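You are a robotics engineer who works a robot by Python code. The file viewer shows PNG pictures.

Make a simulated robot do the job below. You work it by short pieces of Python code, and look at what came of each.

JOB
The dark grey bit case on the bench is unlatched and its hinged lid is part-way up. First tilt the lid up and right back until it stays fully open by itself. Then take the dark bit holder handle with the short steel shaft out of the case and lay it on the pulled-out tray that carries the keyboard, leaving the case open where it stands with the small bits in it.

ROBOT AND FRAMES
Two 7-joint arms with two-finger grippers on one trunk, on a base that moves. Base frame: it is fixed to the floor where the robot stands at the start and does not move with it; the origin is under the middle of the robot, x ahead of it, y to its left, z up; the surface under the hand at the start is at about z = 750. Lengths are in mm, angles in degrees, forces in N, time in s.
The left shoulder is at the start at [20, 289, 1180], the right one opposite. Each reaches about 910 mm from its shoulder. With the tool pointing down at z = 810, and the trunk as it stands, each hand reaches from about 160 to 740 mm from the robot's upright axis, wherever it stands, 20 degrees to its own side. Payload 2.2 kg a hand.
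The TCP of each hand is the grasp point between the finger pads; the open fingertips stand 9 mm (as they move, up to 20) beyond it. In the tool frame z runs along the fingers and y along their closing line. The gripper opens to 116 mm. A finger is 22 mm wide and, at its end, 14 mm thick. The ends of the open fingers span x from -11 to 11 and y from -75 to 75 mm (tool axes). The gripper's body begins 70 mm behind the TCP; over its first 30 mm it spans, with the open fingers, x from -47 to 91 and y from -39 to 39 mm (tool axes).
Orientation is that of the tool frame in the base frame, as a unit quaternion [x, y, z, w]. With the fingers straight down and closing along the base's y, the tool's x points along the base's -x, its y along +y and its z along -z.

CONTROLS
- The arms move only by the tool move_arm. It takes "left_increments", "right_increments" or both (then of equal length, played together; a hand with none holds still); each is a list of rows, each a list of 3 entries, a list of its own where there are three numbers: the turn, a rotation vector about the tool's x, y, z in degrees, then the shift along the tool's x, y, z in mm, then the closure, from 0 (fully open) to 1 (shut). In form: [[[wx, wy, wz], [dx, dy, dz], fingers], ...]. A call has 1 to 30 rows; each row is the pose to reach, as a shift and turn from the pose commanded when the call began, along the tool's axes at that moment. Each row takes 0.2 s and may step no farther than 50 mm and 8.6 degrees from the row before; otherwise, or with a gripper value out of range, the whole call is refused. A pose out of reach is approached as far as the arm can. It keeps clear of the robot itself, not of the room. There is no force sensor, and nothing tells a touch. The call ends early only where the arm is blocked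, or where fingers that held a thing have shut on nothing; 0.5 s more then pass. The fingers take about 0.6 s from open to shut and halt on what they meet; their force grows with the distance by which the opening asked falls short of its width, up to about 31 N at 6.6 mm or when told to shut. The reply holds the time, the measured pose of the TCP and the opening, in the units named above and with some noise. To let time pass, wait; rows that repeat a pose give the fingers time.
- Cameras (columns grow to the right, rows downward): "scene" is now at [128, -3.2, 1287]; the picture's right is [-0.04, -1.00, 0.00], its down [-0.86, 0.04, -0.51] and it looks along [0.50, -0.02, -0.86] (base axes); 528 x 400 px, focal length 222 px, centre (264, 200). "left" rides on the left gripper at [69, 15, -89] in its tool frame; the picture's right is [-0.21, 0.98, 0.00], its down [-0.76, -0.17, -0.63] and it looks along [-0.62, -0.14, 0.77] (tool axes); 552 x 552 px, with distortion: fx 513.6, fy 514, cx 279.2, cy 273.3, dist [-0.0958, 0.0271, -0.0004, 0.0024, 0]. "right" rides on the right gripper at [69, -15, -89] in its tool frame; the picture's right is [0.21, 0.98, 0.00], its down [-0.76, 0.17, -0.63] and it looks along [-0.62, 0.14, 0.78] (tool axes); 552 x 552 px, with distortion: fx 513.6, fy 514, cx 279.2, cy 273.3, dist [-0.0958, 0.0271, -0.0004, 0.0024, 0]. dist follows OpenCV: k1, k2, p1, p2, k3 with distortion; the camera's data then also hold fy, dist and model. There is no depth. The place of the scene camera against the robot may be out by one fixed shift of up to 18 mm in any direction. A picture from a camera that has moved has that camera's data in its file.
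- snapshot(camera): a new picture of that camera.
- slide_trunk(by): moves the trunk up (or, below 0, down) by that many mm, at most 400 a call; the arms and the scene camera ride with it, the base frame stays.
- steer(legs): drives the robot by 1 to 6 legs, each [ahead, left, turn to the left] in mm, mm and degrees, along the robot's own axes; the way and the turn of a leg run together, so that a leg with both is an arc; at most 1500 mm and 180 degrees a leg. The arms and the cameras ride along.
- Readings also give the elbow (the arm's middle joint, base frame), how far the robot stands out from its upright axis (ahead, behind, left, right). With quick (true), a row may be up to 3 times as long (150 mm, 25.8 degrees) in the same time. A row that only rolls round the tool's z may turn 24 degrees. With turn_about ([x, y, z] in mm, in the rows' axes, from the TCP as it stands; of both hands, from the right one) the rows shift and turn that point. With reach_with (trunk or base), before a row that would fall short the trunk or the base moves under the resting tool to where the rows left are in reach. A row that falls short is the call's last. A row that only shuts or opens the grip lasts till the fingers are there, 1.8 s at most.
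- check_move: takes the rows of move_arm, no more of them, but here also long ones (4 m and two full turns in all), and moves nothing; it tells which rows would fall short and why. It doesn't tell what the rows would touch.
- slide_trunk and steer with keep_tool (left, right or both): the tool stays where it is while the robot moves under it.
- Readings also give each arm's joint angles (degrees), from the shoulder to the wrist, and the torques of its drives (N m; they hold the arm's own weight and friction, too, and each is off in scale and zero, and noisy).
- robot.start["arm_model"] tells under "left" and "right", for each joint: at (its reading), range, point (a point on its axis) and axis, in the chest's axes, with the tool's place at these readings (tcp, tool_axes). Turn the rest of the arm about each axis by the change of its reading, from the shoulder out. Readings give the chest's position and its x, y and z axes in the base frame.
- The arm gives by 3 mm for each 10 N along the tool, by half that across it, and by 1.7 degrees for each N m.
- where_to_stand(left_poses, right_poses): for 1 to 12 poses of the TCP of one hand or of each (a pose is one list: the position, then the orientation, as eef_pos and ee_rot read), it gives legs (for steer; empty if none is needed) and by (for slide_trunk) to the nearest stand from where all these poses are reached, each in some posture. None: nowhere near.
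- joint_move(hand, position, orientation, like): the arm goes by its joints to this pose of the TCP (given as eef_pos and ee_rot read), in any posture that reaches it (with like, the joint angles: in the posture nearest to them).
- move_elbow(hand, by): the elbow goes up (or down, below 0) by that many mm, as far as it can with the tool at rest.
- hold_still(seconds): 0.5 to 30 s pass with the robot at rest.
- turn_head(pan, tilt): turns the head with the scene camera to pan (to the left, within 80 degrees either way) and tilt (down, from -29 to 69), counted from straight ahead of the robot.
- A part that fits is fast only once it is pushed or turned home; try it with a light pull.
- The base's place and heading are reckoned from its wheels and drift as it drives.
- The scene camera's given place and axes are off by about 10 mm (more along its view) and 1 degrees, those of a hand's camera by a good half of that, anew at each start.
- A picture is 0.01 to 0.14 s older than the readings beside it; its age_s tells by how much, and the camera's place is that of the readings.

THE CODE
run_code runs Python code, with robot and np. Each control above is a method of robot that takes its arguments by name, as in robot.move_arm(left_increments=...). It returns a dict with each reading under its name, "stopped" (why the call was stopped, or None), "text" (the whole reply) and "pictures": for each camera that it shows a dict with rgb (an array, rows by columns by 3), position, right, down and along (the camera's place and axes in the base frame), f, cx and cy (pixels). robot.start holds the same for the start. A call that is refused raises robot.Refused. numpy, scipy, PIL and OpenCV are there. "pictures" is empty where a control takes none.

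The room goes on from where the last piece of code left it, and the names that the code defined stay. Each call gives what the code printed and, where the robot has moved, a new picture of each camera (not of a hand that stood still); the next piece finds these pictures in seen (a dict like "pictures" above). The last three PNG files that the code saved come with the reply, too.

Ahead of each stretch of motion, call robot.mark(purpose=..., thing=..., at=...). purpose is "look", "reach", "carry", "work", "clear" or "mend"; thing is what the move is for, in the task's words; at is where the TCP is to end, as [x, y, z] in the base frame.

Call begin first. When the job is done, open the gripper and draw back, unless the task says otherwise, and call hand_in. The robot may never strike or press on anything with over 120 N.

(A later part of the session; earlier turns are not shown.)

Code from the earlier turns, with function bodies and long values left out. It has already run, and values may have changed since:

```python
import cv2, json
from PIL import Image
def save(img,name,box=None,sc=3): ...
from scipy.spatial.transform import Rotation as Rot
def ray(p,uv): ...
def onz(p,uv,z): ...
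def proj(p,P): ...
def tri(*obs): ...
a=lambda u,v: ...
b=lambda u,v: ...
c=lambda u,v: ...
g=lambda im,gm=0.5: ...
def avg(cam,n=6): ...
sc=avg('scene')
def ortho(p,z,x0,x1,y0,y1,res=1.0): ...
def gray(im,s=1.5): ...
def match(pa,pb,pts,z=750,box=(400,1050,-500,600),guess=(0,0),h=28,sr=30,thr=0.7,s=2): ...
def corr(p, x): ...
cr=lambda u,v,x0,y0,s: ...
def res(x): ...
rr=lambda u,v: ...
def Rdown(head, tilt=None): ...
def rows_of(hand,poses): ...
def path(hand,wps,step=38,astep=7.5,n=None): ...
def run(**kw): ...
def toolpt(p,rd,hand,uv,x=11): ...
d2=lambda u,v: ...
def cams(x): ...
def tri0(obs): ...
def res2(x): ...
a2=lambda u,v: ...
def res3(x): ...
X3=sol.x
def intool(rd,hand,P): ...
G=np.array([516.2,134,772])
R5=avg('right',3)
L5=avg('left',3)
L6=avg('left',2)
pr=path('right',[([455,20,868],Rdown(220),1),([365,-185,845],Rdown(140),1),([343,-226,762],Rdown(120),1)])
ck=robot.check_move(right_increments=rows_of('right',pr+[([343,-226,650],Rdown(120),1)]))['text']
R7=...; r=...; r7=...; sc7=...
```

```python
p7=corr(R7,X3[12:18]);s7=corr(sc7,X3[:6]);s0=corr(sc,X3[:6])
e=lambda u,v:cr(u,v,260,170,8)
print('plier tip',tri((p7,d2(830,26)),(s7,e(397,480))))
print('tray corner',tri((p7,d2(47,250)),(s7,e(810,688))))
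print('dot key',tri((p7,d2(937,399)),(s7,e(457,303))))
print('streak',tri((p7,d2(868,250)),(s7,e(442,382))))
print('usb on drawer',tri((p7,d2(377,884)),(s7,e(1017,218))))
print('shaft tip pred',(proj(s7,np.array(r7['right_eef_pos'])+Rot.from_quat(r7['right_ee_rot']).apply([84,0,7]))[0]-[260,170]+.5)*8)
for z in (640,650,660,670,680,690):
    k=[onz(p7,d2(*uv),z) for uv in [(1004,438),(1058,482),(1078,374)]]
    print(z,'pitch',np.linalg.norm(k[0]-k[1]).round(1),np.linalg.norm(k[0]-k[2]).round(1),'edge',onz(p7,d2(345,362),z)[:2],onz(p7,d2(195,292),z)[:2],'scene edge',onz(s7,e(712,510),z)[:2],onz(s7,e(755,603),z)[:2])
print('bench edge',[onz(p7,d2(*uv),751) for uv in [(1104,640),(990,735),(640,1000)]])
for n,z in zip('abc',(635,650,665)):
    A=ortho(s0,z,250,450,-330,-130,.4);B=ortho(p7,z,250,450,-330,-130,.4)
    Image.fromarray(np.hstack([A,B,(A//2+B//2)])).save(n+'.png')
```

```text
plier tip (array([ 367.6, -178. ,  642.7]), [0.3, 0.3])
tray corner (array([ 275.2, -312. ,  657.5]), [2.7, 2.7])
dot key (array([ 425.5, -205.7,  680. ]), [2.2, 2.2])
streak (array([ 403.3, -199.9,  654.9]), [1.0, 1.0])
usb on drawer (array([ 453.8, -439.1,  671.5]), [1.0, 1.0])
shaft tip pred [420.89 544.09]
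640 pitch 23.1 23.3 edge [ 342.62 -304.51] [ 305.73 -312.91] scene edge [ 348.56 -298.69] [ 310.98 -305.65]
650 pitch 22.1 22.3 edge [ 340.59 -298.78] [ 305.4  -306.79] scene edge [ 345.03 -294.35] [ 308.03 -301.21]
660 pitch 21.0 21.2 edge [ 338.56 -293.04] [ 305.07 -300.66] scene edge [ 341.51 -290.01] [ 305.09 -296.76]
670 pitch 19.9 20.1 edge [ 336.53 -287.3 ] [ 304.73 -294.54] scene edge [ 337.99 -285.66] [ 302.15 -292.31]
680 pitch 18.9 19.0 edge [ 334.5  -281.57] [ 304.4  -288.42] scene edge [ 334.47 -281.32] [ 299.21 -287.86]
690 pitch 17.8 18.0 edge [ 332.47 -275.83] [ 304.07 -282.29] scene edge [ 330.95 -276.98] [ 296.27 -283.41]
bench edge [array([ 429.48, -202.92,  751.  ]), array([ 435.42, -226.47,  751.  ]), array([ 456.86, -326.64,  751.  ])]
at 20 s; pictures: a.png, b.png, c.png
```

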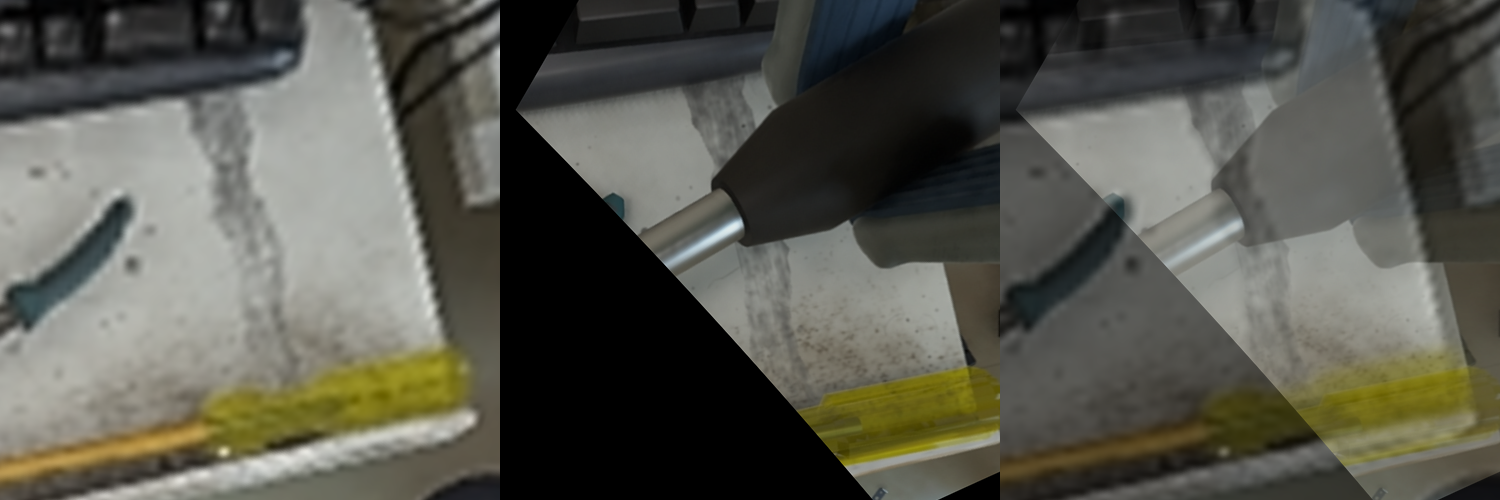

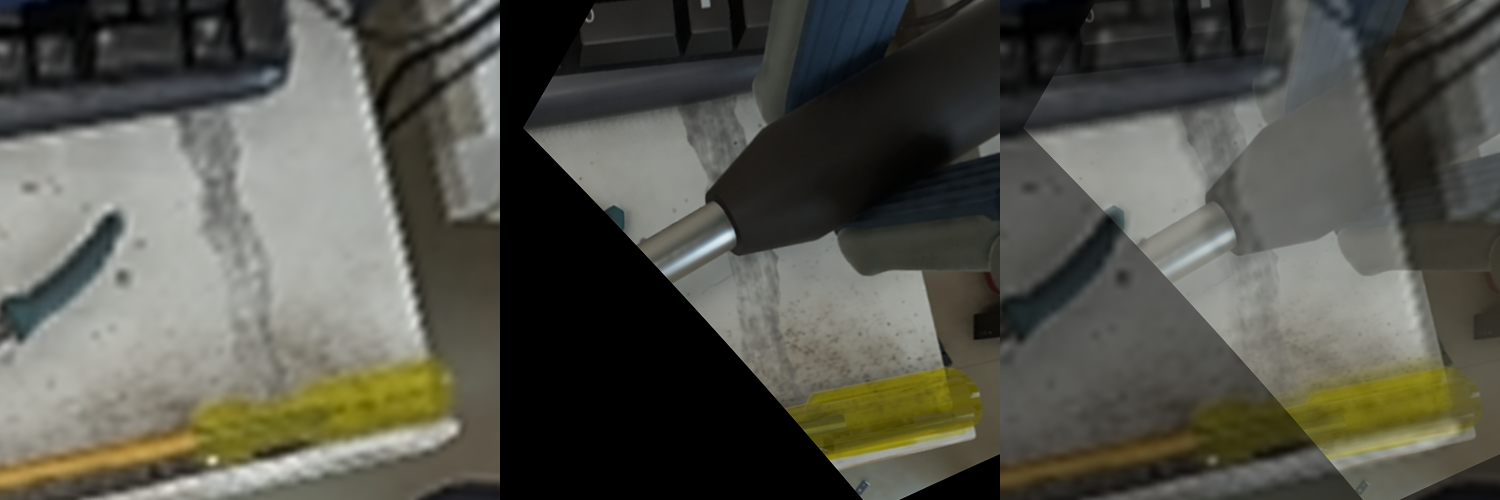

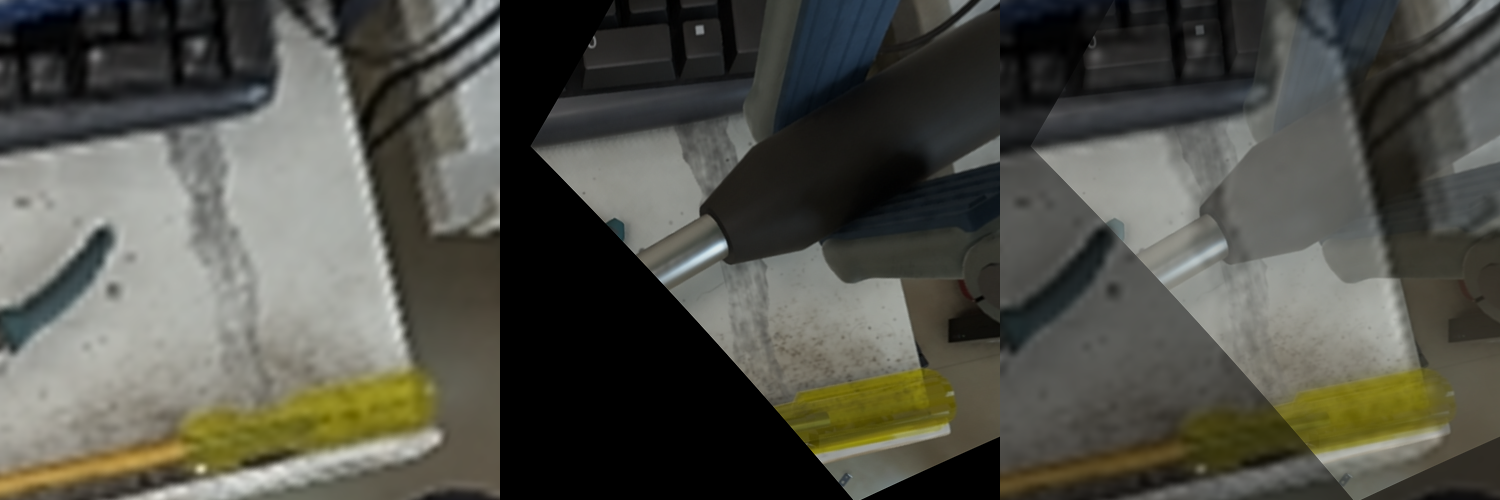

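```python
robot.mark(purpose='carry',thing='bit holder handle',at=[341,-225,695])
r=run(right=path('right',[([341,-225,695],Rdown(120),1)],step=22))
R8=avg('right',4);r8=r;p8=corr(R8,X3[12:18])
save(g(R8['rgb'],.8),'a.png',None,2)
def ncc(pa,pb,z,box):
    A=gray(ortho(pa,z,*box,.3),1.2);B=gray(ortho(pb,z,*box,.3),1.2)
    A=A-cv2.GaussianBlur(A,(0,0),8);B=B-cv2.GaussianBlur(B,(0,0),8)
    return float((A*B).sum()/np.sqrt((A*A).sum()*(B*B).sum()))
for box in [(308,325,-290,-262),(306,320,-280,-255)]:
    zs=np.arange(635,675,.5);v=[ncc(p7,p8,z,box) for z in zs];print(box,zs[np.argmax(v)],max(v))
z=zs[np.argmax(v)]
A=ortho(p7,z,250,450,-330,-130,.4);B=ortho(p8,z,250,450,-330,-130,.4)
Image.fromarray(np.hstack([A,B,(A//2+B//2)])).save('b.png')
```

```text
right cmd [ 341. -225.  695.] meas [340.8, -225.9, 697.1] roterr [ 0.45 -0.13 -0.16] gap 20.1 
  q [104.9, -18.7, -2.7, 116.1, -31.6, 13.7, 108.2] tq [11.68, 0.28, -1.4, 1.34, 0.04, 0.1, -0.09]
t 21.1 stopped None chest [5.2, 0.8, 1179.0]
(308, 325, -290, -262) 674.5 0.14146210253238678
(306, 320, -280, -255) 650.5 0.36446771025657654
at 21 s; pictures: scene, right, a.png, b.png
```

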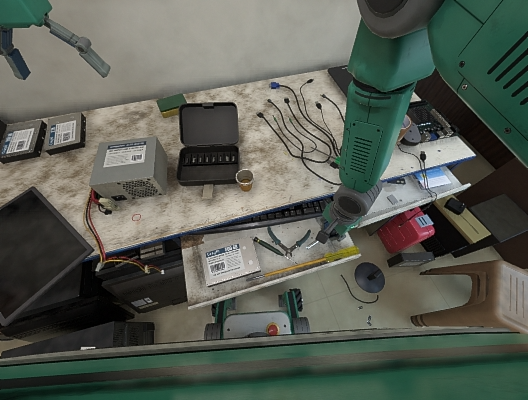

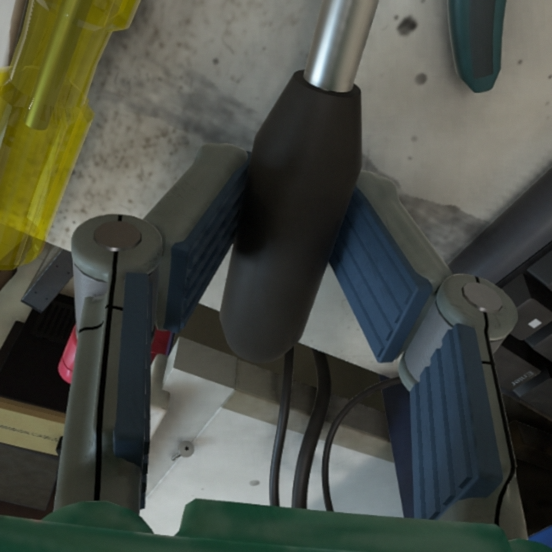

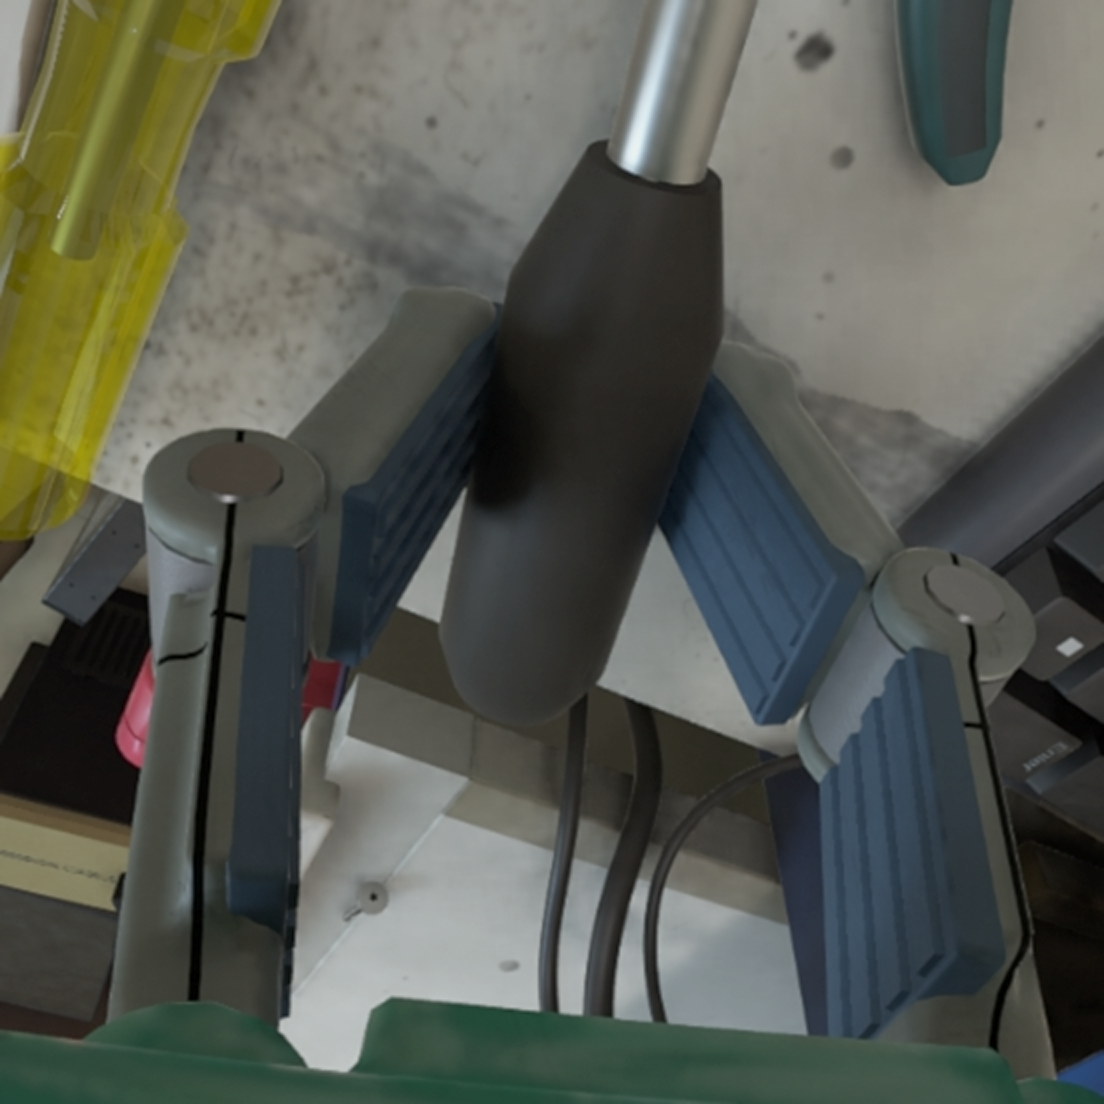

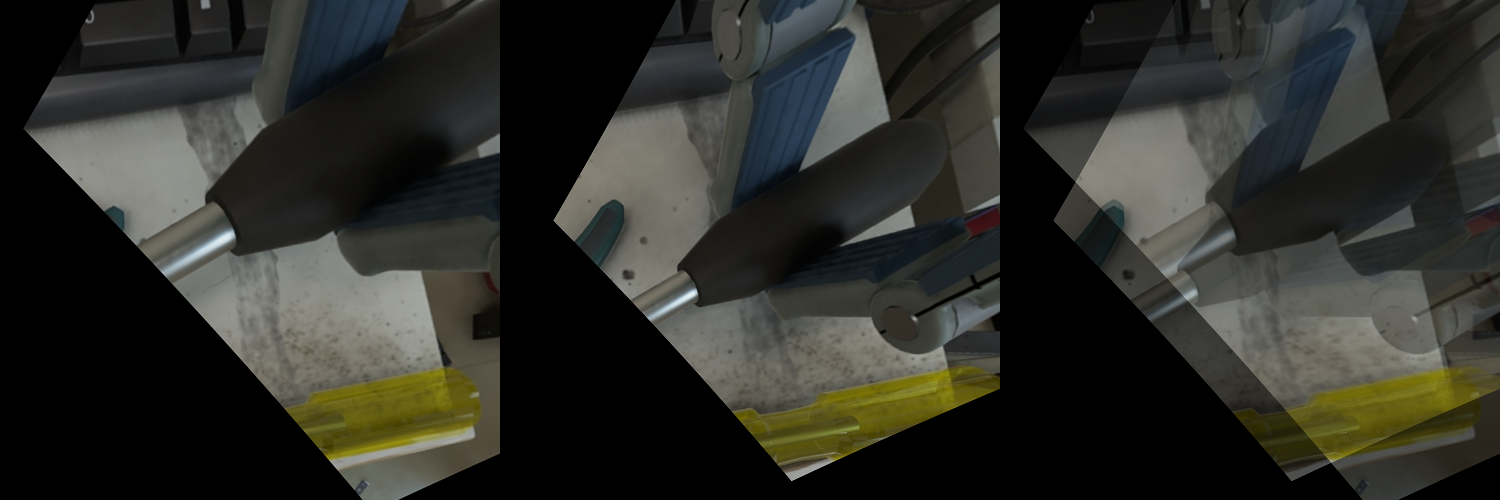

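```python
print('dot key',tri((p7,d2(937,399)),(p8,d2(1069,647))))
print('speck',tri((p7,d2(941,13)),(p8,d2(1040,123))),tri((p7,d2(746,113)),(p8,d2(828,277))),tri((p7,d2(753,18)),(p8,d2(842,157))))
print('plier',tri((p7,d2(826,30)),(p8,d2(951,184))))
def hp(p,z,box):
    A=gray(ortho(p,z,*box,.25),1.5);return A-cv2.GaussianBlur(A,(0,0),10)
for box in [(304,318,-280,-250),(305,312,-296,-275),(385,400,-212,-198)]:
    big=(box[0]-5,box[1]+5,box[2]-5,box[3]+5);o=[]
    for z in (644,648,652,656,660):
        m=cv2.matchTemplate(hp(p7,z,big),hp(p8,z,box),cv2.TM_CCOEFF_NORMED);_,mx,_,(i,j)=cv2.minMaxLoc(m)
        o.append((z,-(j-20)*.25,-(i-20)*.25,round(mx,2)))
    print(box,o)
print(p7['position'],p8['position'])
```

```text
dot key (array([ 425.9, -207.1,  681.9]), [0.1, 0.1])
speck (array([ 401.3, -158.5,  592. ]), [1.5, 1.5]) (array([ 365.2, -199.4,  653. ]), [0.0, 0.0]) (array([ 353.6, -187.1,  651.1]), [0.1, 0.1])
plier (array([ 361.2, -179. ,  663.2]), [0.1, 0.1])
(304, 318, -280, -250) [(644, -0.25, 2.5, 0.91), (648, 0.0, 1.75, 0.92), (652, 0.25, 1.0, 0.92), (656, 0.5, 0.25, 0.39), (660, 0.75, -0.5, 0.36)]
(305, 312, -296, -275) [(644, -0.25, 3.25, 0.6), (648, -0.25, 2.5, 0.42), (652, 0.0, 1.5, 0.28), (656, 4.5, -2.25, 0.25), (660, 4.75, -2.75, 0.18)]
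(385, 400, -212, -198) [(644, -2.75, 0.75, 0.88), (648, -1.75, 0.5, 0.95), (652, -0.75, 0.25, 0.97), (656, 0.25, 0.0, 0.96), (660, 1.25, -0.25, 0.9)]
[ 298.49 -179.8   857.39] [ 293.48 -178.69  791.3 ]
at 21 s; pictures: none, as the robot has not moved
```

```python
robot.mark(purpose='carry',thing='bit holder handle',at=[341,-225,672])
r=run(right=[(np.array([341,-225,z]),Rdown(120),1) for z in (686,678,674,672)])
R9=avg('right',4);r9=r;p9=corr(R9,X3[12:18])
save(g(R9['rgb'],.8),'a.png',None,2)
for box in [(335,360,-192,-178),(385,400,-206,-194),(298,310,-260,-235)]:
    big=(box[0]-5,box[1]+5,box[2]-5,box[3]+5)
    for pp in (p7,p8):
        o=[]
        for z in (648,652,656,660):
            m=cv2.matchTemplate(hp(pp,z,big),hp(p9,z,box),cv2.TM_CCOEFF_NORMED);_,mx,_,(i,j)=cv2.minMaxLoc(m)
            o.append((z,-(j-20)*.25,-(i-20)*.25,round(mx,2)))
        print(box,o)
```

```text
right cmd [ 341. -225.  672.] meas [341.2, -225.5, 676.0] roterr [ 0.    0.   -0.25] gap 20.1 
  q [101.3, -17.7, -3.1, 113.2, -28.2, 14.2, 104.1] tq [11.1, 0.82, -1.03, -0.07, 0.07, 0.25, -0.12]
t 22.2 stopped None chest [5.1, 2.3, 1178.8]
(335, 360, -192, -178) [(648, -3.5, 5.0, 0.17), (652, -2.25, 5.0, 0.15), (656, -5.0, 0.5, 0.17), (660, -4.5, 0.0, 0.24)]
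(335, 360, -192, -178) [(648, -1.25, -0.75, 0.83), (652, -1.0, -0.75, 0.88), (656, -0.75, -0.75, 0.91), (660, -0.75, -0.5, 0.87)]
(385, 400, -206, -194) [(648, -4.25, -0.5, 0.67), (652, -2.75, -0.5, 0.89), (656, -0.75, -0.5, 0.91), (660, 0.75, -1.0, 0.86)]
(385, 400, -206, -194) [(648, -2.5, -1.0, 0.68), (652, -1.75, -0.5, 0.88), (656, -1.0, -0.5, 0.89), (660, 0.0, -0.5, 0.82)]
(298, 310, -260, -235) [(648, -0.25, 1.5, 0.65), (652, 0.0, 0.75, 0.82), (656, 0.0, -0.25, 0.91), (660, 0.25, -1.25, 0.91)]
(298, 310, -260, -235) [(648, -0.5, 0.25, 0.94), (652, -0.5, 0.0, 0.93), (656, -0.5, -0.25, 0.92), (660, -0.5, -0.75, 0.89)]
at 22 s; pictures: scene, right, a.png
```

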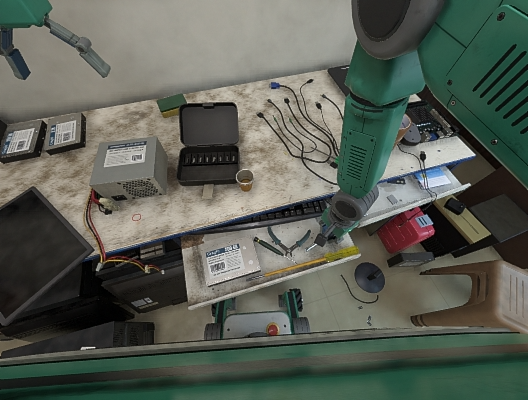

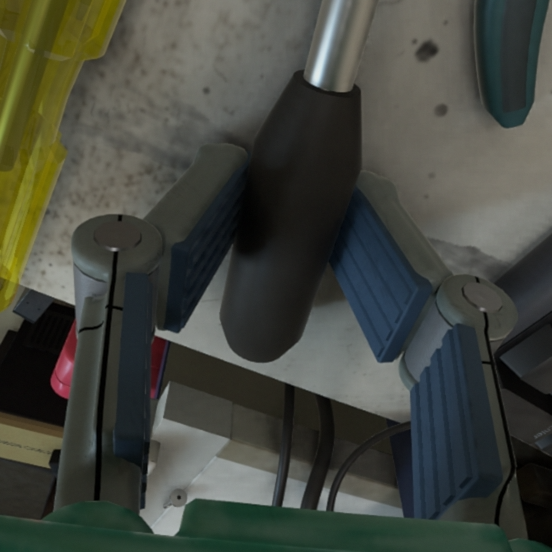

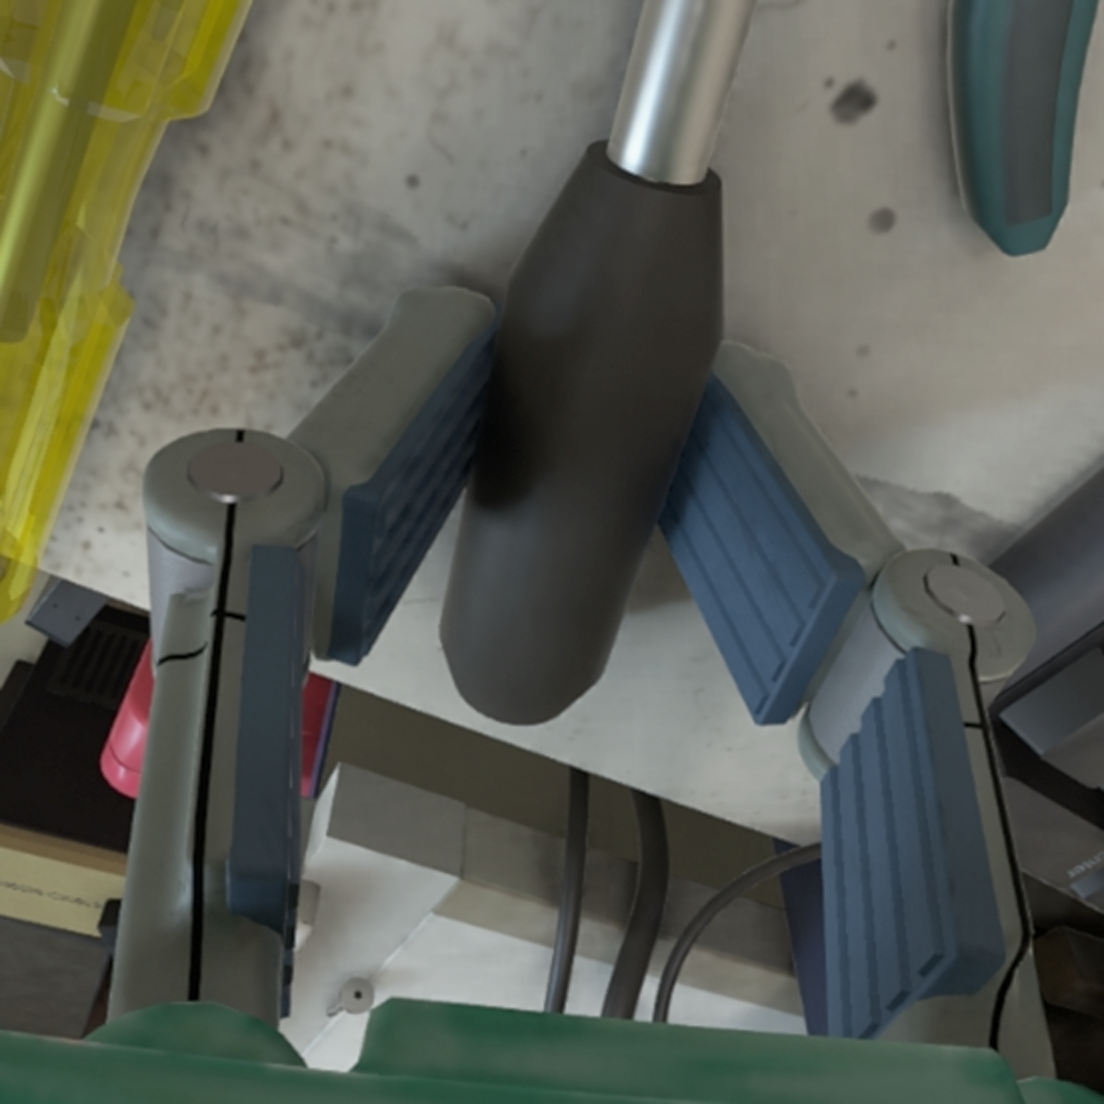

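```python
robot.mark(purpose='clear',thing='bit holder handle',at=[345,-225,860])
Q=Rdown(120)
pr=[(np.array([341,-225,z]),Q,c_) for z,c_ in ((673,.84),(674,.78),(674,.72),(675,.68),(679,.68),(692,.68),(715,.68),(745,.66),(780,.5),(815,.3),(845,.1))]+[(np.array([345,-225,860]),Q,0)]
r=run(right=pr)
R10=avg('right',3);sc10=avg('scene',6);L10=avg('left',2)
save(g(sc10['rgb'],.8),'a.png',(260,170,400,290),8)
save(g(sc10['rgb'],.6),'b.png',(140,70,290,215),7)
save(g(L10['rgb'],.6),'c.png',(0,0,276,350),3)
```

```text
right cmd [ 345. -225.  860.] meas [345.1, -225.9, 861.6] roterr [ 0.45 -0.13 -0.35] gap 114.1 
  q [133.7, -7.5, 8.2, 131.5, -28.9, -2.1, 99.6] tq [10.6, 1.83, -0.21, -1.85, -0.04, 0.13, -0.06]
t 25.7 stopped None chest [4.7, 2.2, 1178.5]
at 26 s; pictures: scene, right, a.png, b.png, c.png
```

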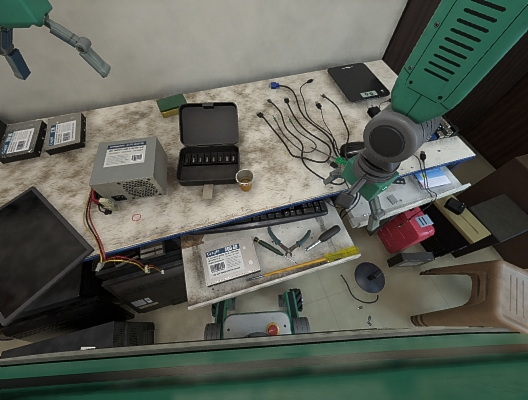

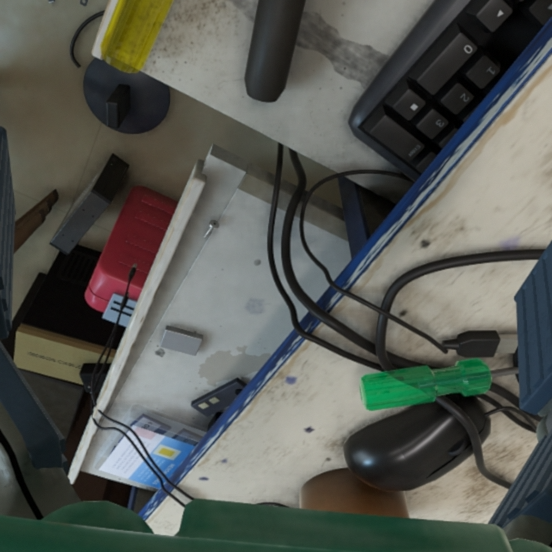

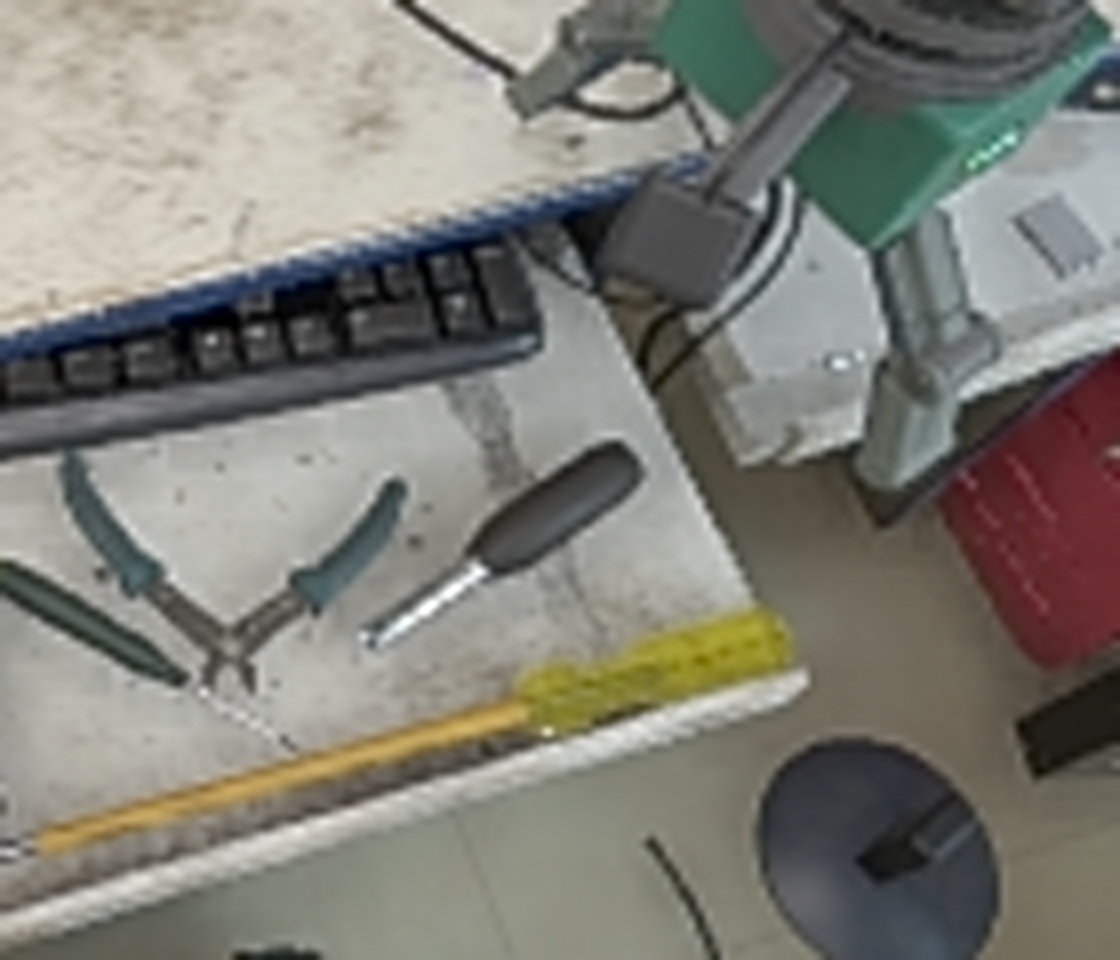

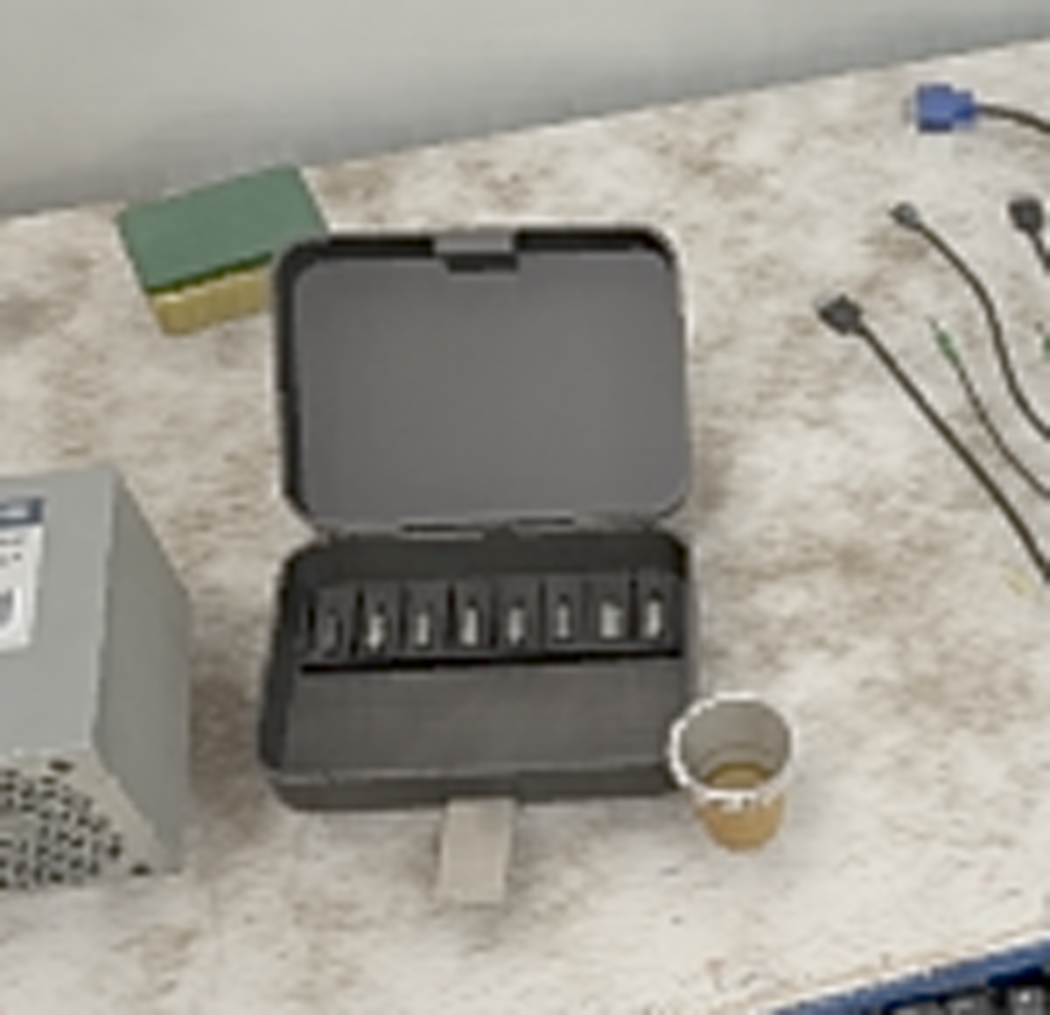

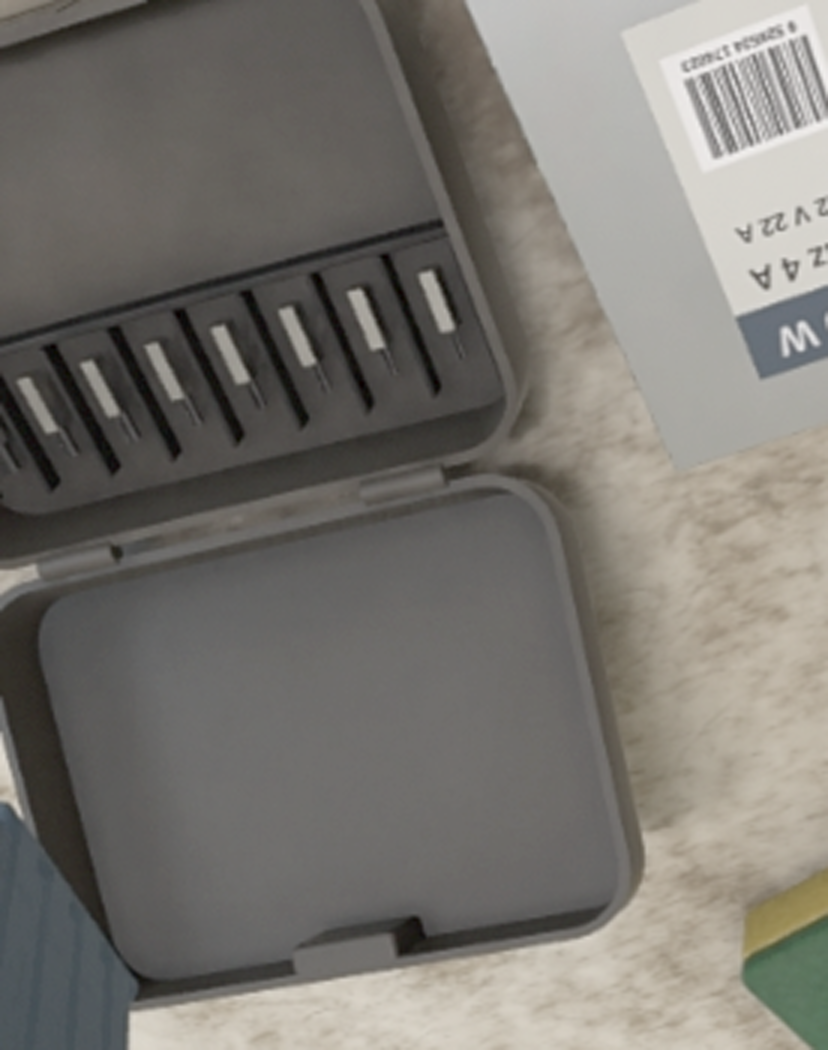

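```python
p10=corr(R10,X3[12:18])
print('at release',onz(p9,d2(440,630),668),onz(p9,d2(610,655),668))
print('now',onz(p10,(245,80),668),onz(p10,(285,84),668))
print('case shift',onz(corr(L10,X3[6:12]),cr(428,270,0,0,3),762.8)-[564.98,183.74,762.8])
```

```text
at release [ 349.27 -262.71  668.  ] [ 370.16 -250.27  668.  ]
now [ 349.62 -262.77  668.  ] [ 367.84 -249.15  668.  ]
case shift [-6.62  2.04  0.  ]
at 26 s; pictures: none, as the robot has not moved
```

Request:
hand_in()

```text
Handed in.
```

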